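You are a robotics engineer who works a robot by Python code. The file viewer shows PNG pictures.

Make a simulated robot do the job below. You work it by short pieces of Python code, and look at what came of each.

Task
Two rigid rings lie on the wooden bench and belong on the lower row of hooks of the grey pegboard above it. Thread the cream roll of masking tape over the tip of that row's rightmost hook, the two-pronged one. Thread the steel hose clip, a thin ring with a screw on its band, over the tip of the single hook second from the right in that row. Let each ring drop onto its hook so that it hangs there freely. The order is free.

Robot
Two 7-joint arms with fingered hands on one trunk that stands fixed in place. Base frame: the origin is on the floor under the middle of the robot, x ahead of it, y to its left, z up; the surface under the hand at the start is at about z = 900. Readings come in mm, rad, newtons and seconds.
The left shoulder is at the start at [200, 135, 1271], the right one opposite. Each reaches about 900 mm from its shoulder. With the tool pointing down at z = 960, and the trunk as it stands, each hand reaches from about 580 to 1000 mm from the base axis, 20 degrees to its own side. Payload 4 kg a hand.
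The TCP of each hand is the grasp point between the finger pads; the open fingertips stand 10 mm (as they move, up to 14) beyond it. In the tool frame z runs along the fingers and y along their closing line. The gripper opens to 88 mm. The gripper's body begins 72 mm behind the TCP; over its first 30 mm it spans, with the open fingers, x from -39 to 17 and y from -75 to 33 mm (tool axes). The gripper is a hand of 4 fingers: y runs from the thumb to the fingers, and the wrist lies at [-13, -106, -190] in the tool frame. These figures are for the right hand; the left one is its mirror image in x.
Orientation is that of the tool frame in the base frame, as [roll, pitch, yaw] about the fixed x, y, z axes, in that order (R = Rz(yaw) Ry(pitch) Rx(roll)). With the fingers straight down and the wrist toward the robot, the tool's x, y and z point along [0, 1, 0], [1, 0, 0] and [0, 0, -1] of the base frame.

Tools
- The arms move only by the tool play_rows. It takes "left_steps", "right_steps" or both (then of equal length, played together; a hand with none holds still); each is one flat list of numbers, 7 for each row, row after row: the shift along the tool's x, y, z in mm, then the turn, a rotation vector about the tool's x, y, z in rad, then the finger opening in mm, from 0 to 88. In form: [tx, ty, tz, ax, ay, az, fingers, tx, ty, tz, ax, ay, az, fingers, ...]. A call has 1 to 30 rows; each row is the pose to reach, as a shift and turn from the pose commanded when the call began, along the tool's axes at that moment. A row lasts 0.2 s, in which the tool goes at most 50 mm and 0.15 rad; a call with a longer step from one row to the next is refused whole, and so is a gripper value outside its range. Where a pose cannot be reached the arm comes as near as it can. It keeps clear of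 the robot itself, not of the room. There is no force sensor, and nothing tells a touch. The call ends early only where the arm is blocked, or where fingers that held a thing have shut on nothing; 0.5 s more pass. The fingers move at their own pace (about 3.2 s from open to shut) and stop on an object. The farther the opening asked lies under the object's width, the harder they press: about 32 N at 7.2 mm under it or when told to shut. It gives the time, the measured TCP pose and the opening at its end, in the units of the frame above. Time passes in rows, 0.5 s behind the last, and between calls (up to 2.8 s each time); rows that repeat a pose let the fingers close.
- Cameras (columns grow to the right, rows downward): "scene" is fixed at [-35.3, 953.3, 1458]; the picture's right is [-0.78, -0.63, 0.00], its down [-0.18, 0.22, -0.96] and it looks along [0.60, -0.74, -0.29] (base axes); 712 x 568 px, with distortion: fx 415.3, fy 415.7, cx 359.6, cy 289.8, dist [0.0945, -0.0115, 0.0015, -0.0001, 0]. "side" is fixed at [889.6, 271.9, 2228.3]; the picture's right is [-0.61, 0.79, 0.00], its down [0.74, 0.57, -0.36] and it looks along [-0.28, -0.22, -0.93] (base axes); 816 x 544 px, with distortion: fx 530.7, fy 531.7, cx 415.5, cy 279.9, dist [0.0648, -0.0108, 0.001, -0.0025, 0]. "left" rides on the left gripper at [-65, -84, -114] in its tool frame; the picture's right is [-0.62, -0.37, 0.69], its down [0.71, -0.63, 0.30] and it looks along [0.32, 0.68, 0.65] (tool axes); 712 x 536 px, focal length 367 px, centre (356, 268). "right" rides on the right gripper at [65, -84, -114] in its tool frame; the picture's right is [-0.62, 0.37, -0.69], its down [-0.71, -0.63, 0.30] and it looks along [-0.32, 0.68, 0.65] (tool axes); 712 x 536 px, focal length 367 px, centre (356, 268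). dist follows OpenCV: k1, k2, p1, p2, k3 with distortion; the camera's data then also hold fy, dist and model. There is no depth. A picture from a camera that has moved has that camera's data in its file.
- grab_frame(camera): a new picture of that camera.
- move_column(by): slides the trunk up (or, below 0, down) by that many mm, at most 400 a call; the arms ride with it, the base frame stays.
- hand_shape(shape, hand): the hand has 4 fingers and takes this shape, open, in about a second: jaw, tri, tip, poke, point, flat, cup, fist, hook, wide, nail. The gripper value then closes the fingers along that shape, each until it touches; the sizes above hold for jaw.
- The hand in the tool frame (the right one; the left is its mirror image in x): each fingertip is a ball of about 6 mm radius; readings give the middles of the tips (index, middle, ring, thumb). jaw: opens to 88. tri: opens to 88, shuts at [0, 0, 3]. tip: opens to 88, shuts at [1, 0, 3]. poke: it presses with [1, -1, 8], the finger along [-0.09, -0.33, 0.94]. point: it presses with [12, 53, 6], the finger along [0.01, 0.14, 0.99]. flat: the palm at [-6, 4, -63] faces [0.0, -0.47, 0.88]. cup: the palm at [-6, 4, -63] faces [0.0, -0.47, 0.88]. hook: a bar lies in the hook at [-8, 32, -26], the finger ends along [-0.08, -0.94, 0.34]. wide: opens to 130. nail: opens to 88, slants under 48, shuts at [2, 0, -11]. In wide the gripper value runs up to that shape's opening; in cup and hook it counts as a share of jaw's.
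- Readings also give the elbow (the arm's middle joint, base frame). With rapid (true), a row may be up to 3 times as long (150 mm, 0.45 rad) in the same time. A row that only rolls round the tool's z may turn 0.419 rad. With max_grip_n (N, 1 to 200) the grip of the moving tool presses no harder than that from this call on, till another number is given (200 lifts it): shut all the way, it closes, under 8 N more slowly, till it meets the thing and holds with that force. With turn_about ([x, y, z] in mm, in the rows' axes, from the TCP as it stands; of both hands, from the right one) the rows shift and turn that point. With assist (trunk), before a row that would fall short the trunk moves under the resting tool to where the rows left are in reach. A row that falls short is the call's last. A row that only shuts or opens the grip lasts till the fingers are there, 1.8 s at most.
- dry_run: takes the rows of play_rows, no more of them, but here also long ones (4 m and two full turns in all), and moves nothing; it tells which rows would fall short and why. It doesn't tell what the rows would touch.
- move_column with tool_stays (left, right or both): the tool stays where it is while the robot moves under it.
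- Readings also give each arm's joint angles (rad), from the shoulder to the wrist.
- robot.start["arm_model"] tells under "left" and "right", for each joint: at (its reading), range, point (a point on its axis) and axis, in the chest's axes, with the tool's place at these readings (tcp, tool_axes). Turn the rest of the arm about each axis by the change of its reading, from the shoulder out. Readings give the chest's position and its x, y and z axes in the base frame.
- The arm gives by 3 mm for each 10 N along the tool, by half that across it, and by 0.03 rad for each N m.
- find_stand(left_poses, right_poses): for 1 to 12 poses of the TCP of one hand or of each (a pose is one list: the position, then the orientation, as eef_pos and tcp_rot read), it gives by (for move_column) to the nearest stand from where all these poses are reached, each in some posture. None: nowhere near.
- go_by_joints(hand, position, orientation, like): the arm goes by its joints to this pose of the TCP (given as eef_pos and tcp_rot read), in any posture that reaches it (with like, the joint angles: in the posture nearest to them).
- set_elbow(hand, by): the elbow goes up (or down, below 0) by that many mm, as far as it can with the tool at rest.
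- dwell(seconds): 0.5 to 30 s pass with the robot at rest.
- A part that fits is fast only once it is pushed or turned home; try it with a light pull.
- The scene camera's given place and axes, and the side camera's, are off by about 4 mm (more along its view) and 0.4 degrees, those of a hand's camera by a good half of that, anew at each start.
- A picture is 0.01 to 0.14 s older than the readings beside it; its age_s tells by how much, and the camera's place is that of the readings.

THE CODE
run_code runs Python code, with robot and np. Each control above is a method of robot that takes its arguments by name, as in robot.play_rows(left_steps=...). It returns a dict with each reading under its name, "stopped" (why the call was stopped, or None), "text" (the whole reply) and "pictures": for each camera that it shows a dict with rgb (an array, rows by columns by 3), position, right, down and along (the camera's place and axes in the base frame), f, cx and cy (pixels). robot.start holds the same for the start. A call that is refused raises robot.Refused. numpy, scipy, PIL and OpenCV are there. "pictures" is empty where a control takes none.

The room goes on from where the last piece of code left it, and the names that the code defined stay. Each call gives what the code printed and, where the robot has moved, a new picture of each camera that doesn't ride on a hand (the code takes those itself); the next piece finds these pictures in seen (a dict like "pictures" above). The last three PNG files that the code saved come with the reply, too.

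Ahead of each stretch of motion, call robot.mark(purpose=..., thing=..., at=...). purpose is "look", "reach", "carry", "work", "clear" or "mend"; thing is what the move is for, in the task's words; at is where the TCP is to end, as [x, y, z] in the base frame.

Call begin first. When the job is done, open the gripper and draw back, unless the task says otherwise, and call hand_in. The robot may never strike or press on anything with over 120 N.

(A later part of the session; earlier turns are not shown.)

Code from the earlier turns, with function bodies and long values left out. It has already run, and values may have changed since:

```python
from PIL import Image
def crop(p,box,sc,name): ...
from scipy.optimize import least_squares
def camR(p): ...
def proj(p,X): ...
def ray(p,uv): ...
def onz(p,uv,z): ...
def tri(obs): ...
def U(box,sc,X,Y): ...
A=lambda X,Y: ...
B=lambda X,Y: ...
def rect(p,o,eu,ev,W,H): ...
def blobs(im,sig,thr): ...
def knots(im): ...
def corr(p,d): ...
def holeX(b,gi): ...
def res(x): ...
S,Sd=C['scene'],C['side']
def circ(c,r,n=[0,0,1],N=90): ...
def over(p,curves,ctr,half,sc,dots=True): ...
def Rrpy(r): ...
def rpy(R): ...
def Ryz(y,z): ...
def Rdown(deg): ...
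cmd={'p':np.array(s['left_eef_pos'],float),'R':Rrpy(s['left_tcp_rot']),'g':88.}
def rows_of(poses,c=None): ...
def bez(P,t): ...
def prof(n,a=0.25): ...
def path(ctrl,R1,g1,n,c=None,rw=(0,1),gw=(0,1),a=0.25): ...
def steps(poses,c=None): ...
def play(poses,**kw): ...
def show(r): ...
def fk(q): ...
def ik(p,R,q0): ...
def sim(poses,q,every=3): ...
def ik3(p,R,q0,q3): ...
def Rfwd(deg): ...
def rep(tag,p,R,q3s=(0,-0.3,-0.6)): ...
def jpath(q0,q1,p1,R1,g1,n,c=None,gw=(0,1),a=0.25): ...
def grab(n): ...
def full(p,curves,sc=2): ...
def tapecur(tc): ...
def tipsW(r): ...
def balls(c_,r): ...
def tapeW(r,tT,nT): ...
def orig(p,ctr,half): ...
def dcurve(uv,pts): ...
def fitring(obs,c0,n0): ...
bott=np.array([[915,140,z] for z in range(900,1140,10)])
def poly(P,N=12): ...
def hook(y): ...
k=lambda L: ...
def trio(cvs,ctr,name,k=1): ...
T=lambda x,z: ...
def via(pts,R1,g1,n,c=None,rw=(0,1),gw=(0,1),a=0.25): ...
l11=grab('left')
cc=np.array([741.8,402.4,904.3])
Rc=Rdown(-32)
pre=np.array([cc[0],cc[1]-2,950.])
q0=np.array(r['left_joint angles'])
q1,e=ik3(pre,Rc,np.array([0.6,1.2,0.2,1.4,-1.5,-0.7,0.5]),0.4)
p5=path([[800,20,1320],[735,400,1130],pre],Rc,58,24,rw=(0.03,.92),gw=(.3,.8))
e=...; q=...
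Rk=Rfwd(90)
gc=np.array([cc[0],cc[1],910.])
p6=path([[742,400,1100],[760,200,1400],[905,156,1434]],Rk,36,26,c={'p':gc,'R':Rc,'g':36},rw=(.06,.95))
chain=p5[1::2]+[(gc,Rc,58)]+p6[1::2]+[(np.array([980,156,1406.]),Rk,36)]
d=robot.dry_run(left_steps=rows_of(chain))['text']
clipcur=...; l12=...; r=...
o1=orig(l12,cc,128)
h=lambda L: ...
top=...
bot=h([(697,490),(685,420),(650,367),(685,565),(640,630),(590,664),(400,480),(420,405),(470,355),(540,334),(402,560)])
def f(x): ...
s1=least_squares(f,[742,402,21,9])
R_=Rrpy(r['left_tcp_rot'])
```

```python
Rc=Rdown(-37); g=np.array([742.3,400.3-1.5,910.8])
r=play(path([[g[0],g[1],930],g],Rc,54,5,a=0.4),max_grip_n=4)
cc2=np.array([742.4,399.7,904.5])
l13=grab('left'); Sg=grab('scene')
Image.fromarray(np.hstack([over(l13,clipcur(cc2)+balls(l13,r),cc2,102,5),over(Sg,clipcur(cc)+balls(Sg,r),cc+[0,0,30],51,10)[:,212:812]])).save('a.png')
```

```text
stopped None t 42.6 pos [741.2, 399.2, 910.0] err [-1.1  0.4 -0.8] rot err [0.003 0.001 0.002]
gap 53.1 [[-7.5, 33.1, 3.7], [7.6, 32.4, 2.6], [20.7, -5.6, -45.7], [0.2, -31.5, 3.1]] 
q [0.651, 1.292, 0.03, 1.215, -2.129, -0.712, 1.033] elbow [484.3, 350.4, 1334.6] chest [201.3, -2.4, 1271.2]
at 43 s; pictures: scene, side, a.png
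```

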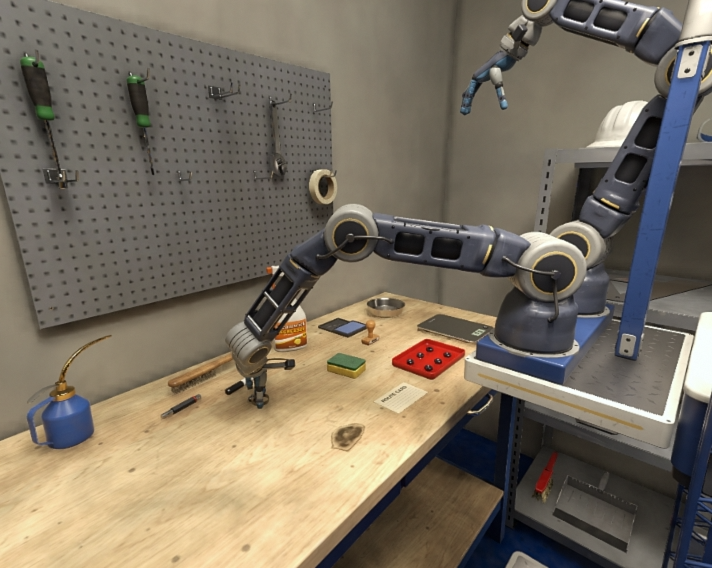

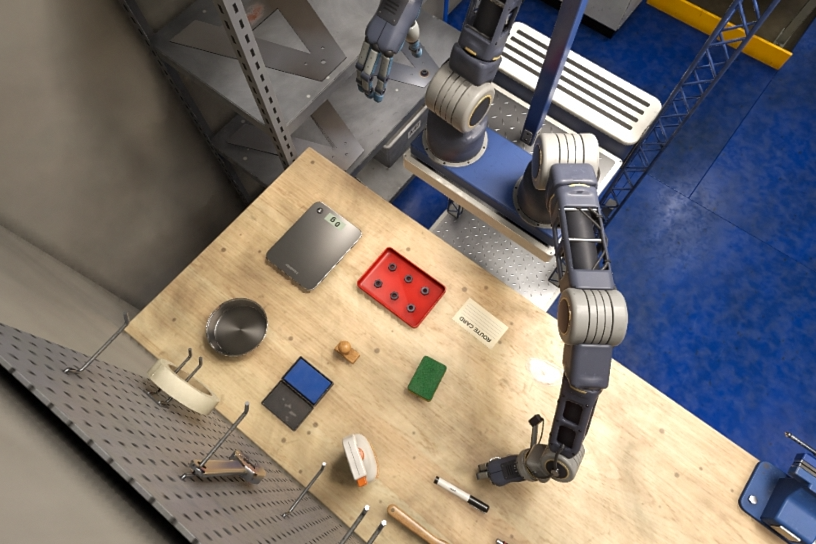

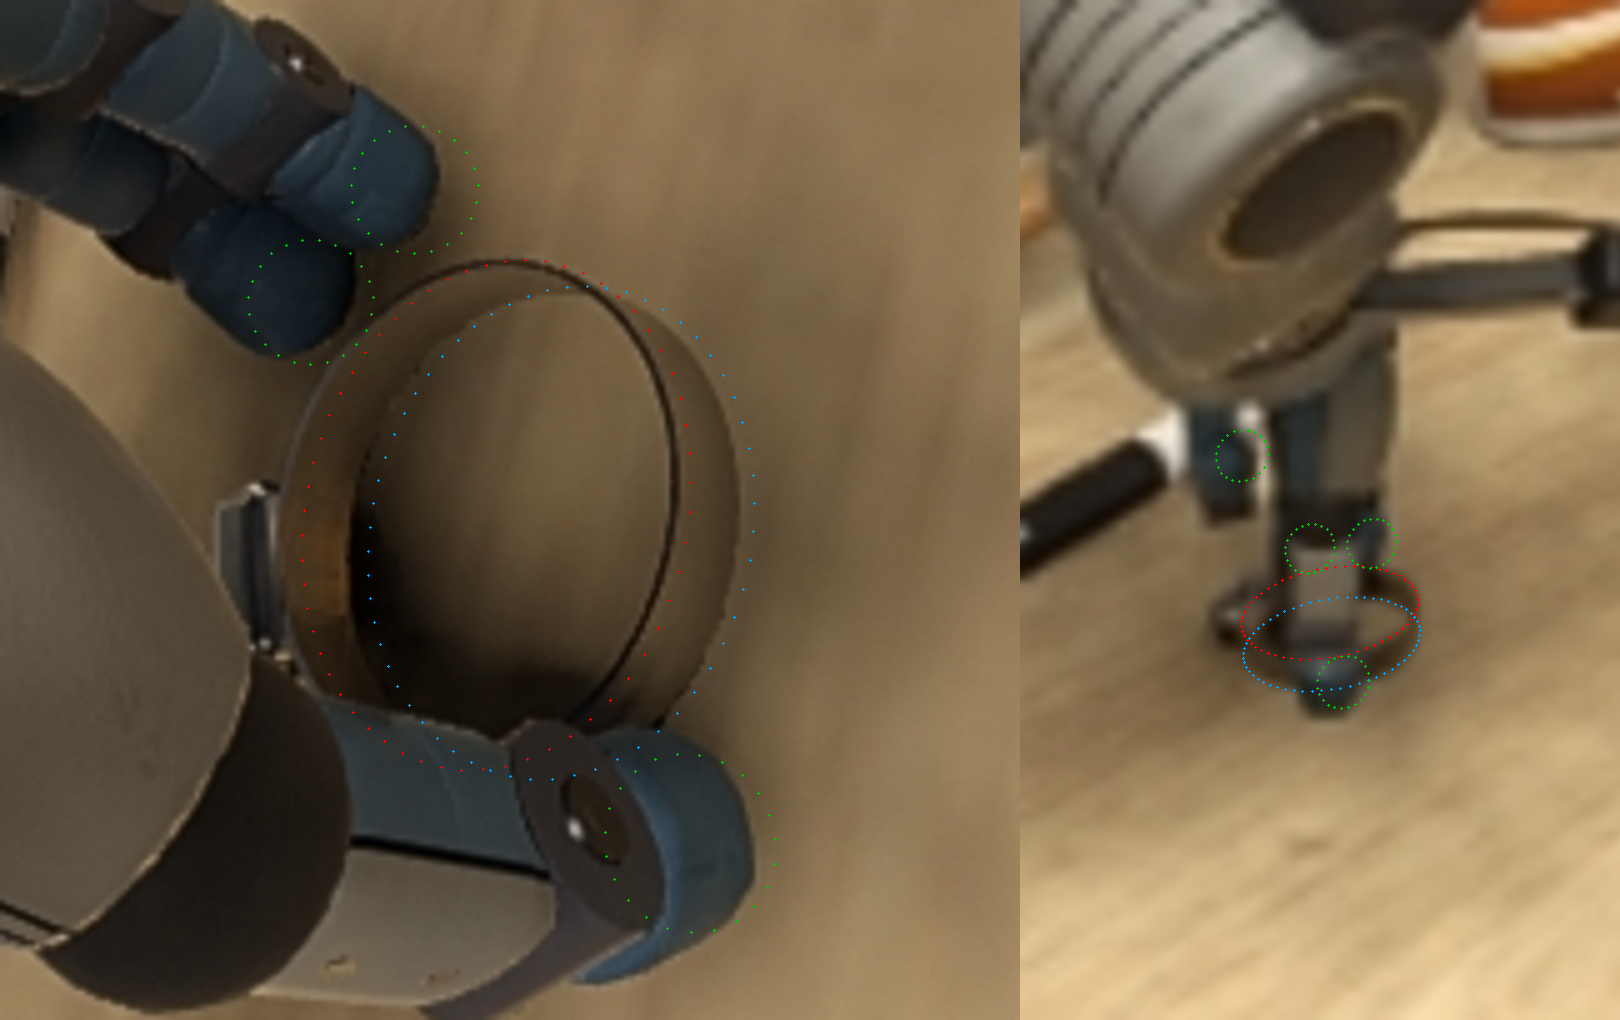

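```python
g=g+[0.8,1.0,-1.0]
r=play([(g,Rc,50),(g,Rc,37)],max_grip_n=4)
l14=grab('left'); Sg=grab('scene')
Image.fromarray(np.hstack([over(l14,clipcur(cc2),cc2,102,5),over(Sg,clipcur(cc),cc+[0,0,30],51,10)[:,212:812]])).save('a.png')
```

```text
stopped None t 43.6 pos [742.9, 402.4, 909.2] err [-0.2  2.6 -0.6] rot err [0.004 0.002 0.006]
gap 39.3 [[-7.0, 27.4, 3.4], [7.9, 25.8, 3.6], [20.8, -5.4, -50.7], [-0.7, -25.8, 3.0]] 
q [0.651, 1.293, 0.028, 1.21, -2.131, -0.714, 1.04] elbow [486.1, 349.3, 1332.2] chest [201.3, -2.4, 1271.2]
at 44 s; pictures: scene, side, a.png
```

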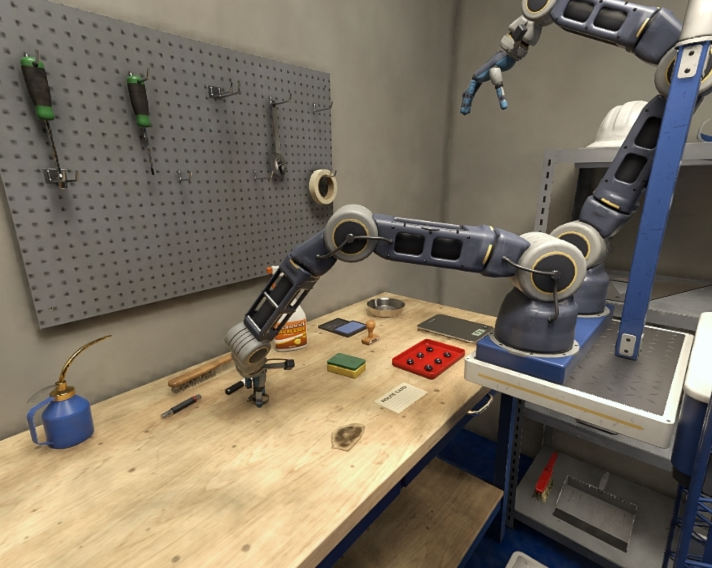

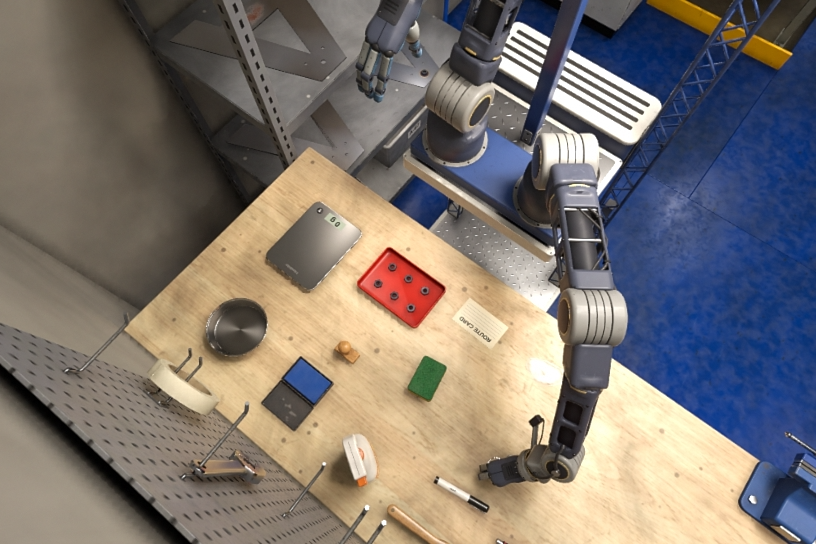

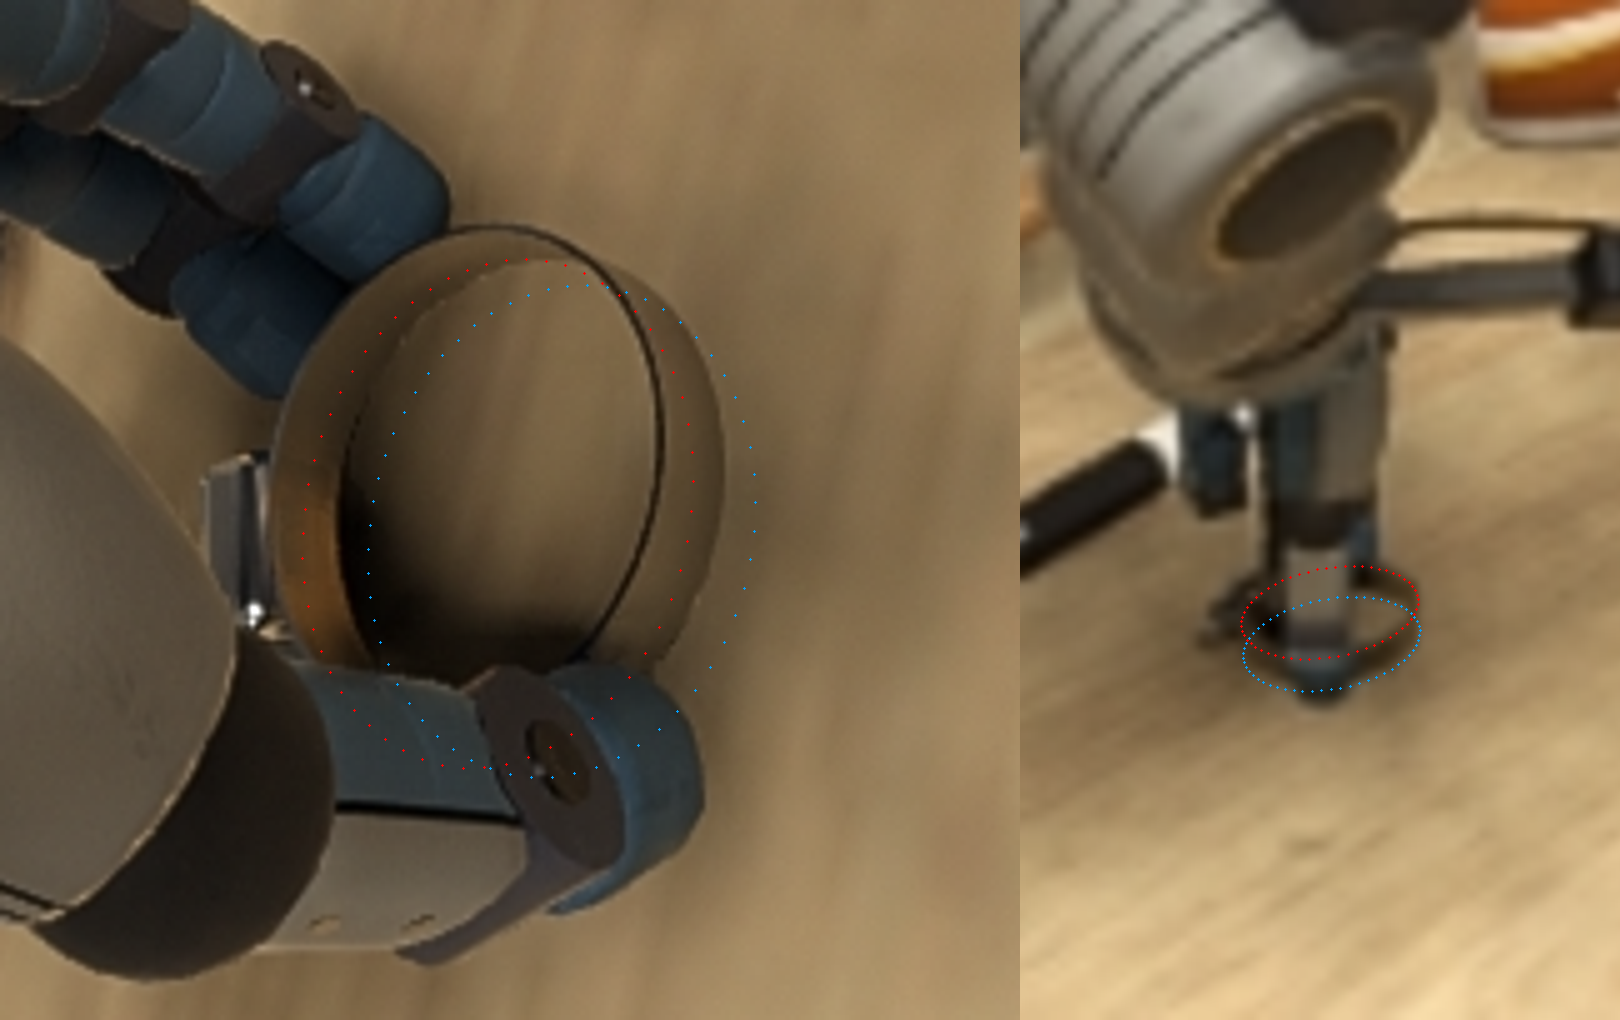

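```python
robot.mark(purpose='carry',thing='steel hose clip',at=[975.,157.,1407.])
r=play(path([g+[0,0,32]],Rc,37,5))
l15=grab('left'); Sg=grab('scene')
c_=np.array(r['left_eef_pos'])+[0,0,-4.7]
Image.fromarray(np.hstack([over(l15,clipcur(c_),c_,102,5),over(Sg,clipcur(c_),c_,51,10)[:,212:812]])).save('a.png')
```

```text
stopped None t 45.1 pos [743.3, 401.2, 940.4] err [ 0.2  1.4 -1.4] rot err [0.005 0.003 0.004]
gap 37.4 [[-8.1, 24.6, 2.6], [7.7, 23.2, 2.4], [20.4, -6.2, -49.3], [-0.7, -25.8, 3.0]] 
q [0.639, 1.223, 0.009, 1.257, -2.131, -0.735, 1.061] elbow [482.0, 344.9, 1359.2] chest [201.4, -2.4, 1271.1]
at 45 s; pictures: scene, side, a.png
```

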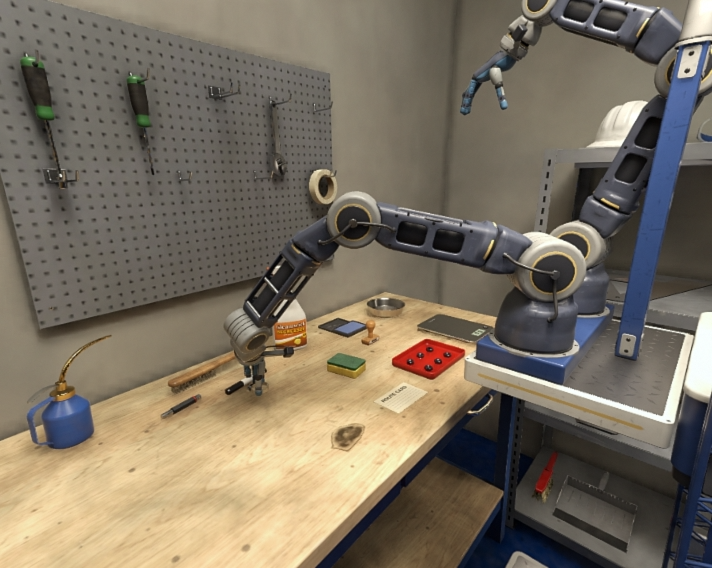

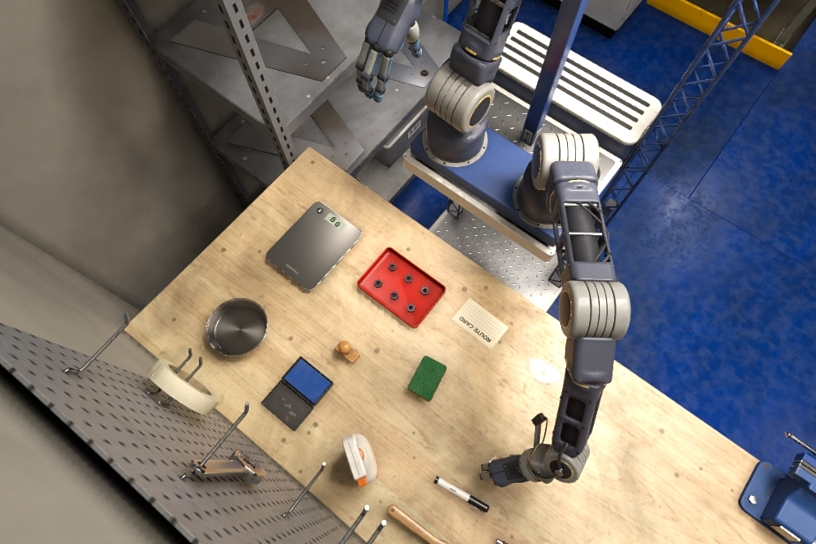

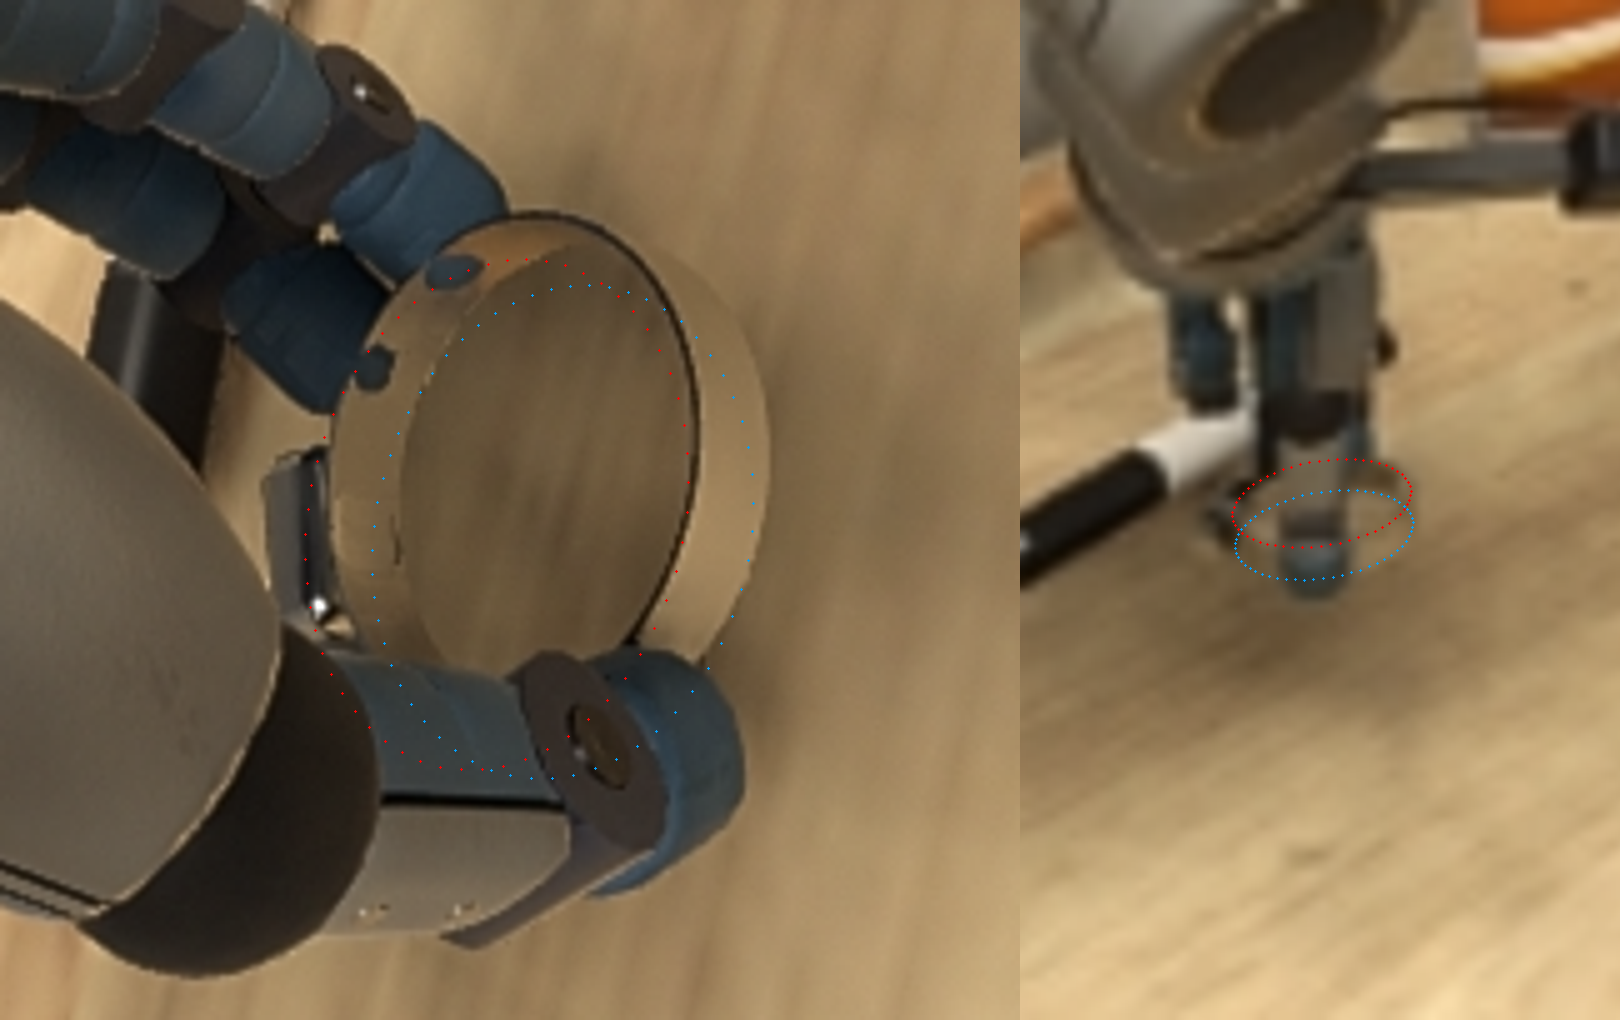

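```python
pk=np.array([912,154.5,1435.])
p6=path([[742,400,1100],[770,180,1420],pk],Rk,37,29,rw=(.02,.97),a=0.22); print(steps(p6))
q=np.array(r['left_joint angles']); mb=1e9
for p,R,g_ in p6[1::3]:
    q,e=ik3(p,R,q,0.0); pts=p+np.array([[0,45,10],[0,-45,10],[-65,-84,-114],[13,-106,-190]])@R.T
    b_=np.linalg.norm(pts[:,None]-bott,axis=2).min(); mb=min(mb,b_); print(p.round(),round(b_),q.round(2),round(e,1))
d=robot.dry_run(left_steps=rows_of(p6))['text']; print(d)
if d.startswith('every row') and mb>100:
    r=play(p6)
    R_=Rrpy(r['left_tcp_rot']); cT=np.array([-1,1.5,5.]); c_=np.array(r['left_eef_pos'])+R_@cT
    h1=[poly([[946.4,155.6,1440.3],[956,156.2,1422],[1023.5,157,1418.7]])]
    l16=grab('left'); Image.fromarray(over(l16,clipcur(c_,R_[:,2])+h1,c_+[25,0,0],130,4)).save('a.png')
    trio(clipcur(c_,R_[:,2])+h1,c_+[25,0,0],'b.png',k=1.5)
```

```text
(np.float64(26.992430349260847), 0.11620396600534358)
[743. 400. 950.] 269 [ 0.63  1.2   0.    1.27 -2.13 -0.74  1.07] 0.0
[744. 394. 994.] 265 [ 0.66  1.11  0.    1.37 -1.97 -0.79  1.05] 0.0
[ 748.  371. 1068.] 250 [ 0.68  0.95  0.    1.57 -1.65 -0.87  1.04] 0.0
[ 756.  339. 1142.] 229 [ 0.65  0.8   0.    1.79 -1.29 -0.93  1.04] 0.0
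[ 767.  303. 1213.] 226 [ 0.56  0.65  0.    1.98 -0.9  -0.99  1.07] 0.0
[ 785.  263. 1282.] 217 [ 0.4   0.51  0.    2.1  -0.45 -0.99  1.11] 0.0
[ 810.  222. 1347.] 233 [ 0.17  0.42 -0.    2.09  0.09 -0.93  1.07] 0.0
[ 850.  182. 1404.] 273 [-0.05  0.44  0.    1.88  0.7  -0.9   0.89] 0.0
[ 894.  159. 1431.] 303 [-0.16  0.55  0.    1.58  1.09 -0.94  0.72] 0.0
[ 912.  154. 1435.] 307 [-0.16  0.6   0.    1.49  1.13 -0.93  0.67] 0.0
every row is in reach
left fingertips at the last pose, as now bent (base frame): [[914.0, 182.0, 1442.0], [914.0, 181.0, 1426.0], [862.0, 151.0, 1413.0], [914.0, 132.0, 1434.0]]
stopped None t 51.9 pos [912.7, 157.7, 1434.9] err [ 0.7  3.2 -0.1] rot err [0.004 0.002 0.002]
gap 36.7 [[-7.6, 25.5, 3.3], [8.5, 22.8, 2.7], [21.4, -5.8, -48.3], [-0.7, -25.8, 3.0]] 
q [0.272, 0.681, 0.663, 1.504, 0.918, -1.18, 0.499] elbow [446.0, 181.2, 1532.0] chest [200.1, -4.1, 1272.1]
at 52 s; pictures: scene, side, a.png, b.png
```

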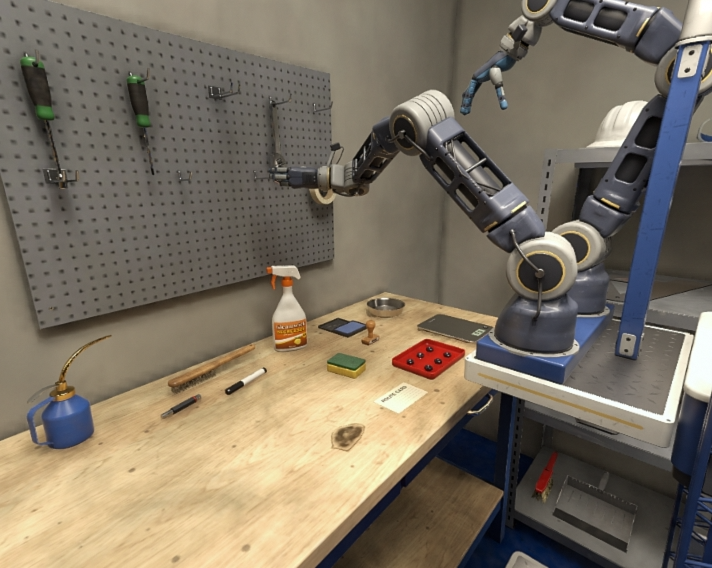

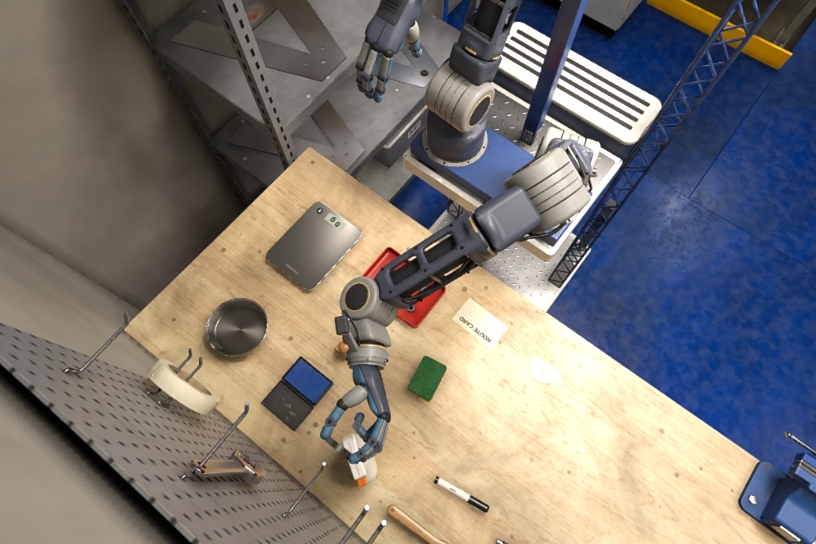

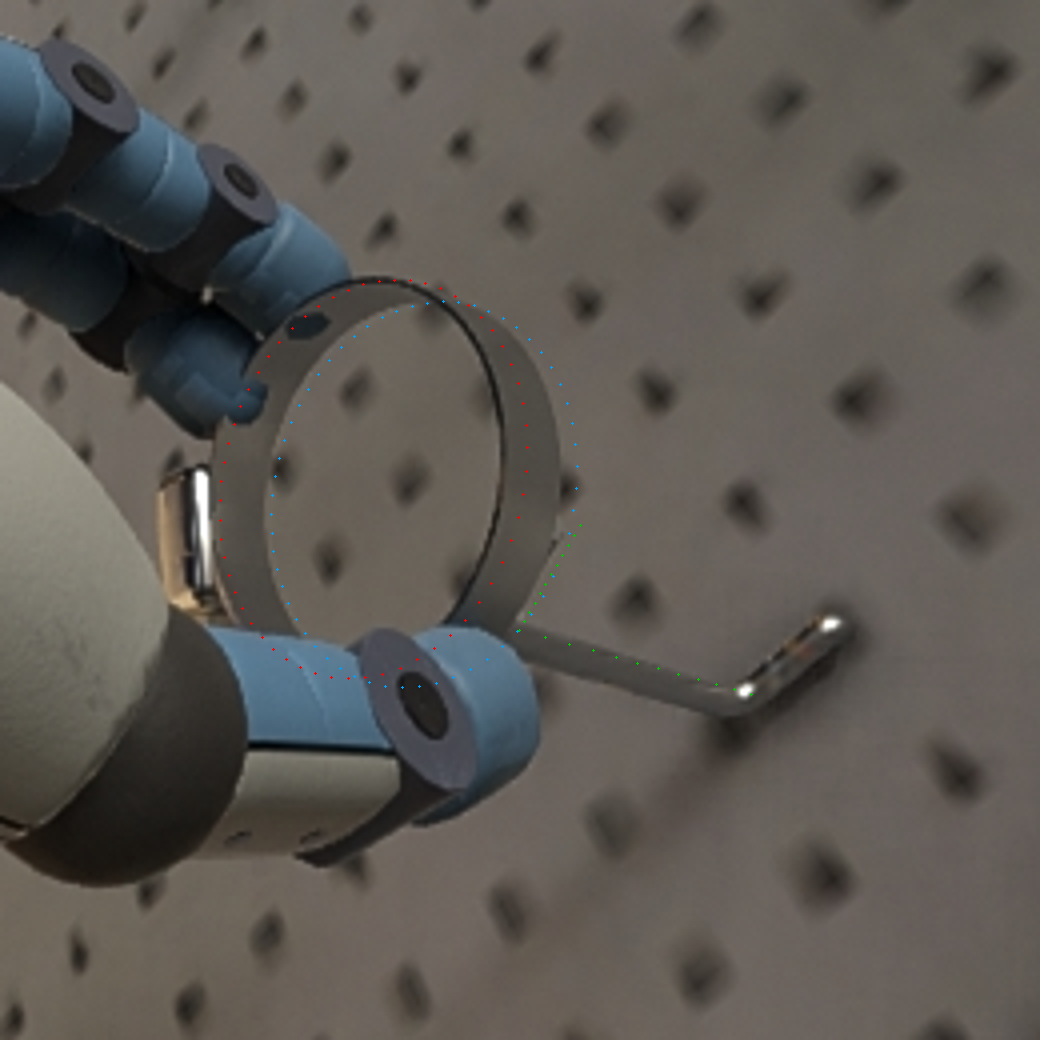

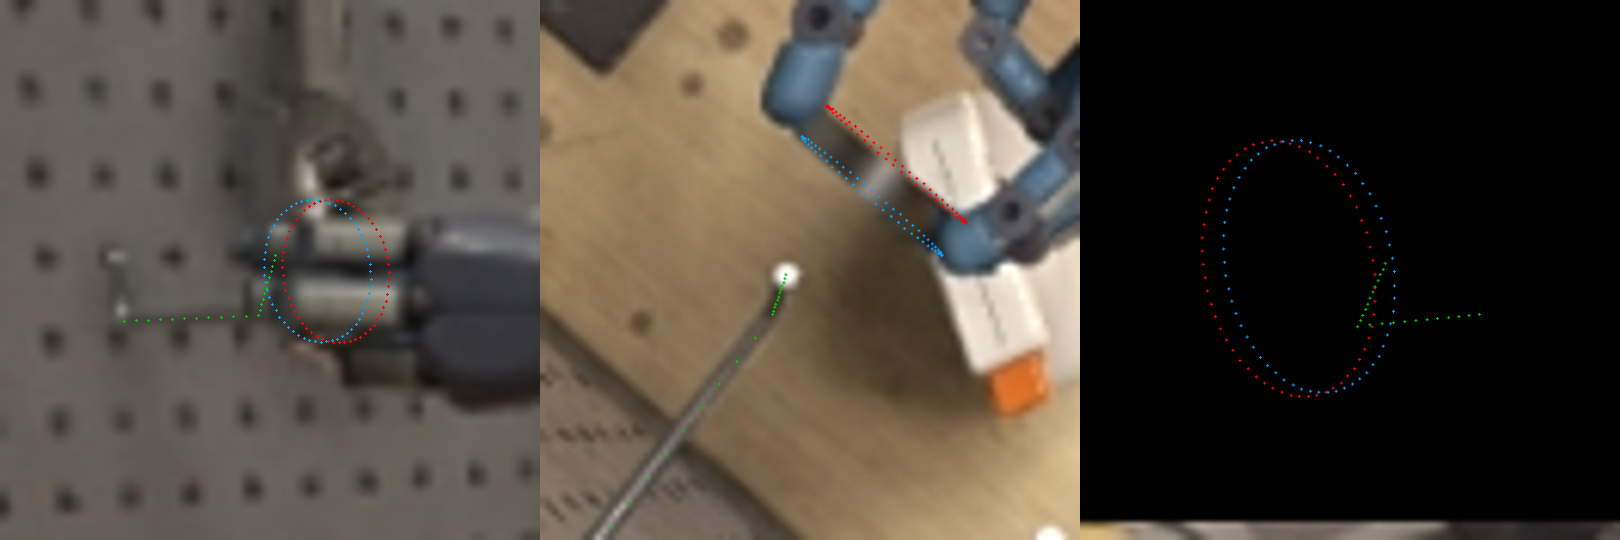

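```python
offc=c_+[0,0,-0.7]-cmd['p']; print(c_,offc)
T=lambda x,z:np.array([x,156.2,z])-offc
p7=via([T(936,1434),T(946,1433),T(953,1429.5),T(961,1423),T(970,1415),T(984,1406)],Rk,37,13)
d=robot.dry_run(left_steps=rows_of(p7))['text']; print(d)
if d.startswith('every row'): r=play(p7)
R_=Rrpy(r['left_tcp_rot']); c_=np.array(r['left_eef_pos'])+R_@cT; print(c_)
l17=grab('left'); Image.fromarray(over(l17,clipcur(c_,R_[:,2])+h1,c_+[0,0,10],130,4)).save('a.png')
trio(clipcur(c_,R_[:,2])+h1,c_,'b.png',k=1.5)
```

```text
[ 917.699  159.206 1435.898] [5.699 4.706 0.198]
every row is in reach
left fingertips at the last pose, as now bent (base frame): [[981.0, 179.0, 1412.0], [981.0, 177.0, 1397.0], [930.0, 148.0, 1384.0], [981.0, 129.0, 1405.0]]
stopped None t 54.9 pos [977.4, 152.2, 1405.3] err [-0.901  0.706 -0.502] rot err [0.004 0.002 0.002]
gap 36.7 [[-7.6, 25.5, 3.3], [8.5, 22.8, 2.7], [21.4, -5.8, -48.3], [-0.7, -25.8, 3.0]] 
q [0.187, 0.895, 0.642, 1.19, 0.871, -1.127, 0.393] elbow [498.1, 166.5, 1473.4] chest [200.1, -4.1, 1271.7]
[ 982.399  153.706 1406.298]
at 55 s; pictures: scene, side, a.png, b.png
```

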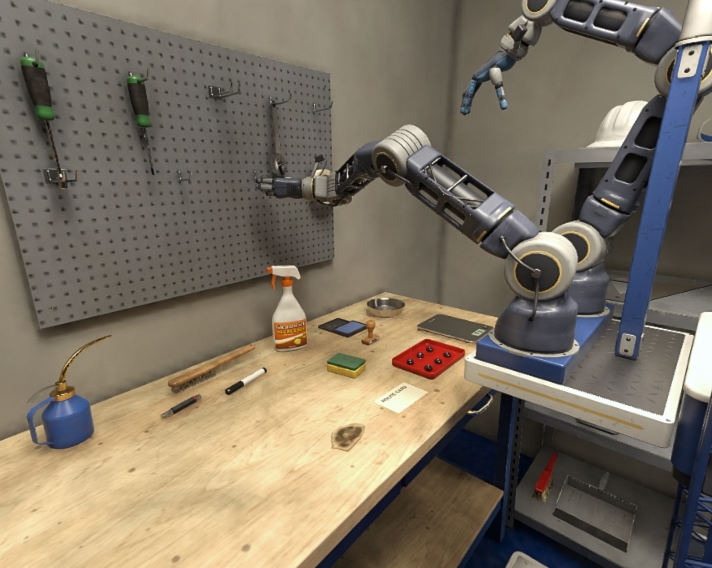

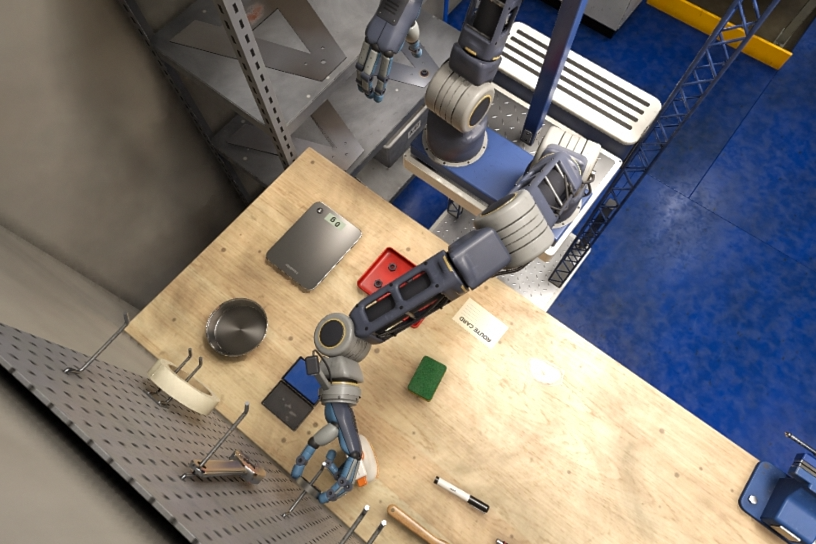

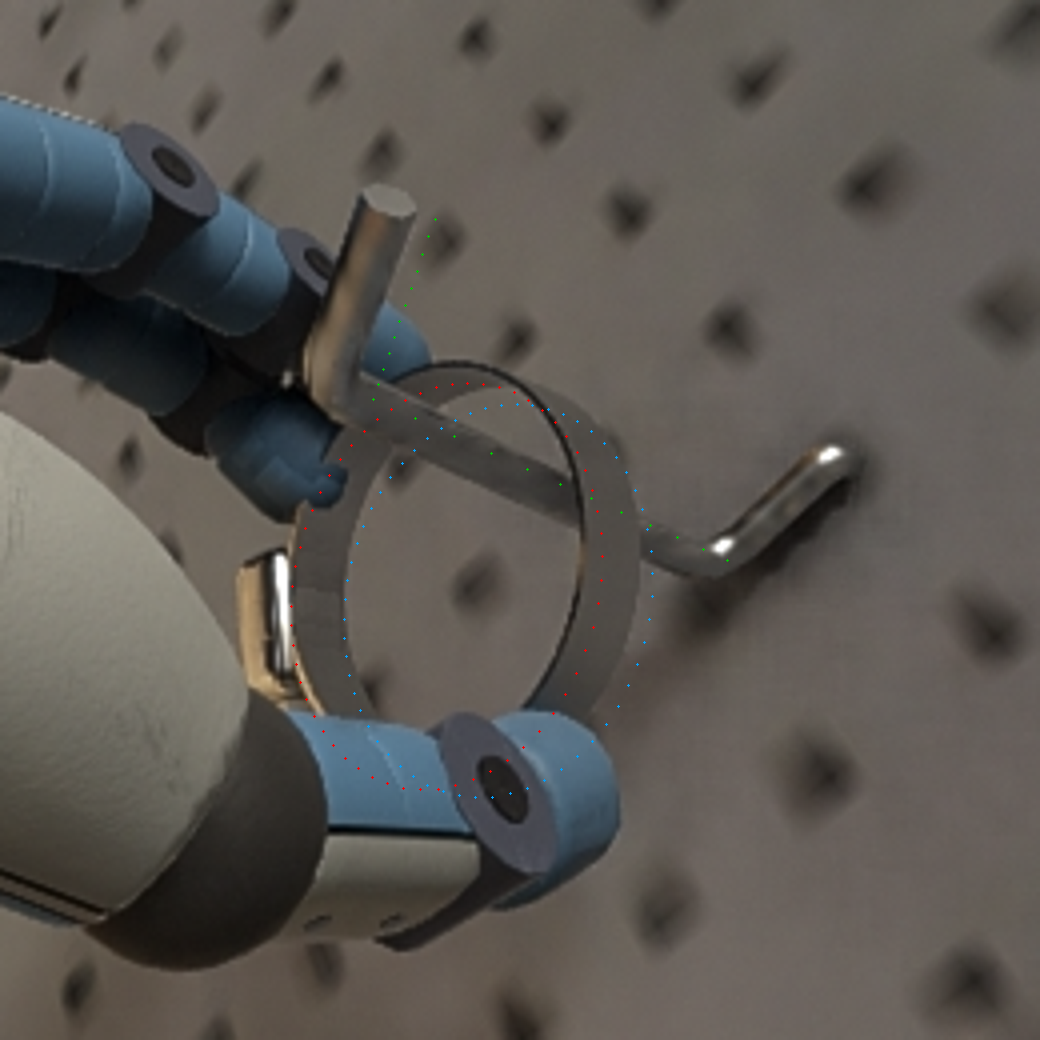

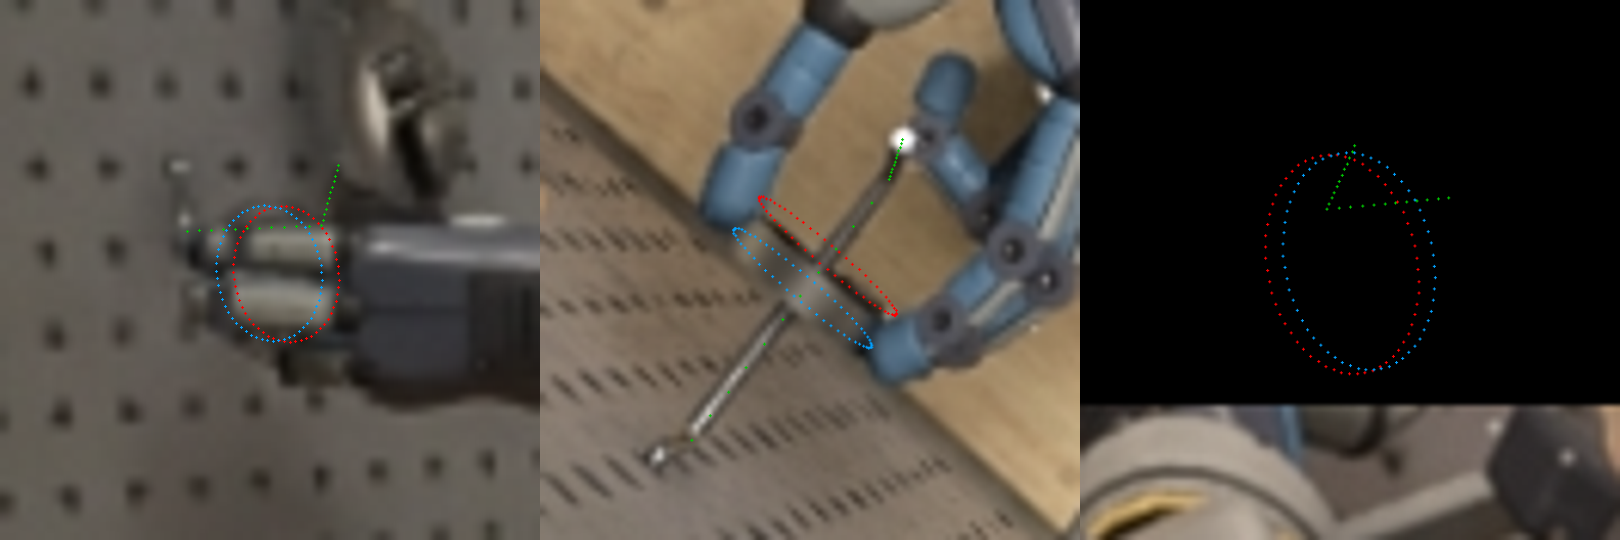

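```python
c0=cmd['p'].copy(); end=c0+[-150,0,0]
robot.mark(purpose='clear',thing='steel hose clip',at=[float(v) for v in end])
r=play([(c0,Rk,64)])
if r['left_finger_gap']>56: r=play(path([end],Rk,88,9,gw=(.3,1),a=0.35))
l18=grab('left'); full(l18,[]).save('a.png')
Sg=grab('scene'); Sdg=grab('side'); crop(Sg,(160,80,360,230),6,'b.png'); crop(Sdg,(120,320,380,544),4,'c.png')
```

```text
stopped None t 56.1 pos [977.5, 152.4, 1405.2] err [-0.801  0.906 -0.602] rot err [0.004 0.002 0.002]
gap 65.0 [[-7.5, 36.6, 2.7], [8.2, 37.6, 3.4], [20.9, -5.9, -46.8], [0.3, -38.6, 2.6]] 
q [0.187, 0.895, 0.642, 1.19, 0.871, -1.127, 0.394] elbow [498.1, 166.5, 1473.4] chest [200.1, -4.1, 1271.7]
stopped None t 58.7 pos [827.1, 154.4, 1406.6] err [-1.201  2.906  0.798] rot err [0.004 0.002 0.002]
gap 87.9 [[-7.9, 50.5, 2.3], [7.1, 50.0, 3.1], [20.9, -5.9, -46.8], [0.0, -51.8, 1.1]] 
q [0.354, 0.527, 0.71, 1.887, 0.906, -1.3, 0.712] elbow [401.9, 182.9, 1570.4] chest [202.0, -2.2, 1270.8]
at 59 s; pictures: scene, side, a.png, b.png, c.png
```

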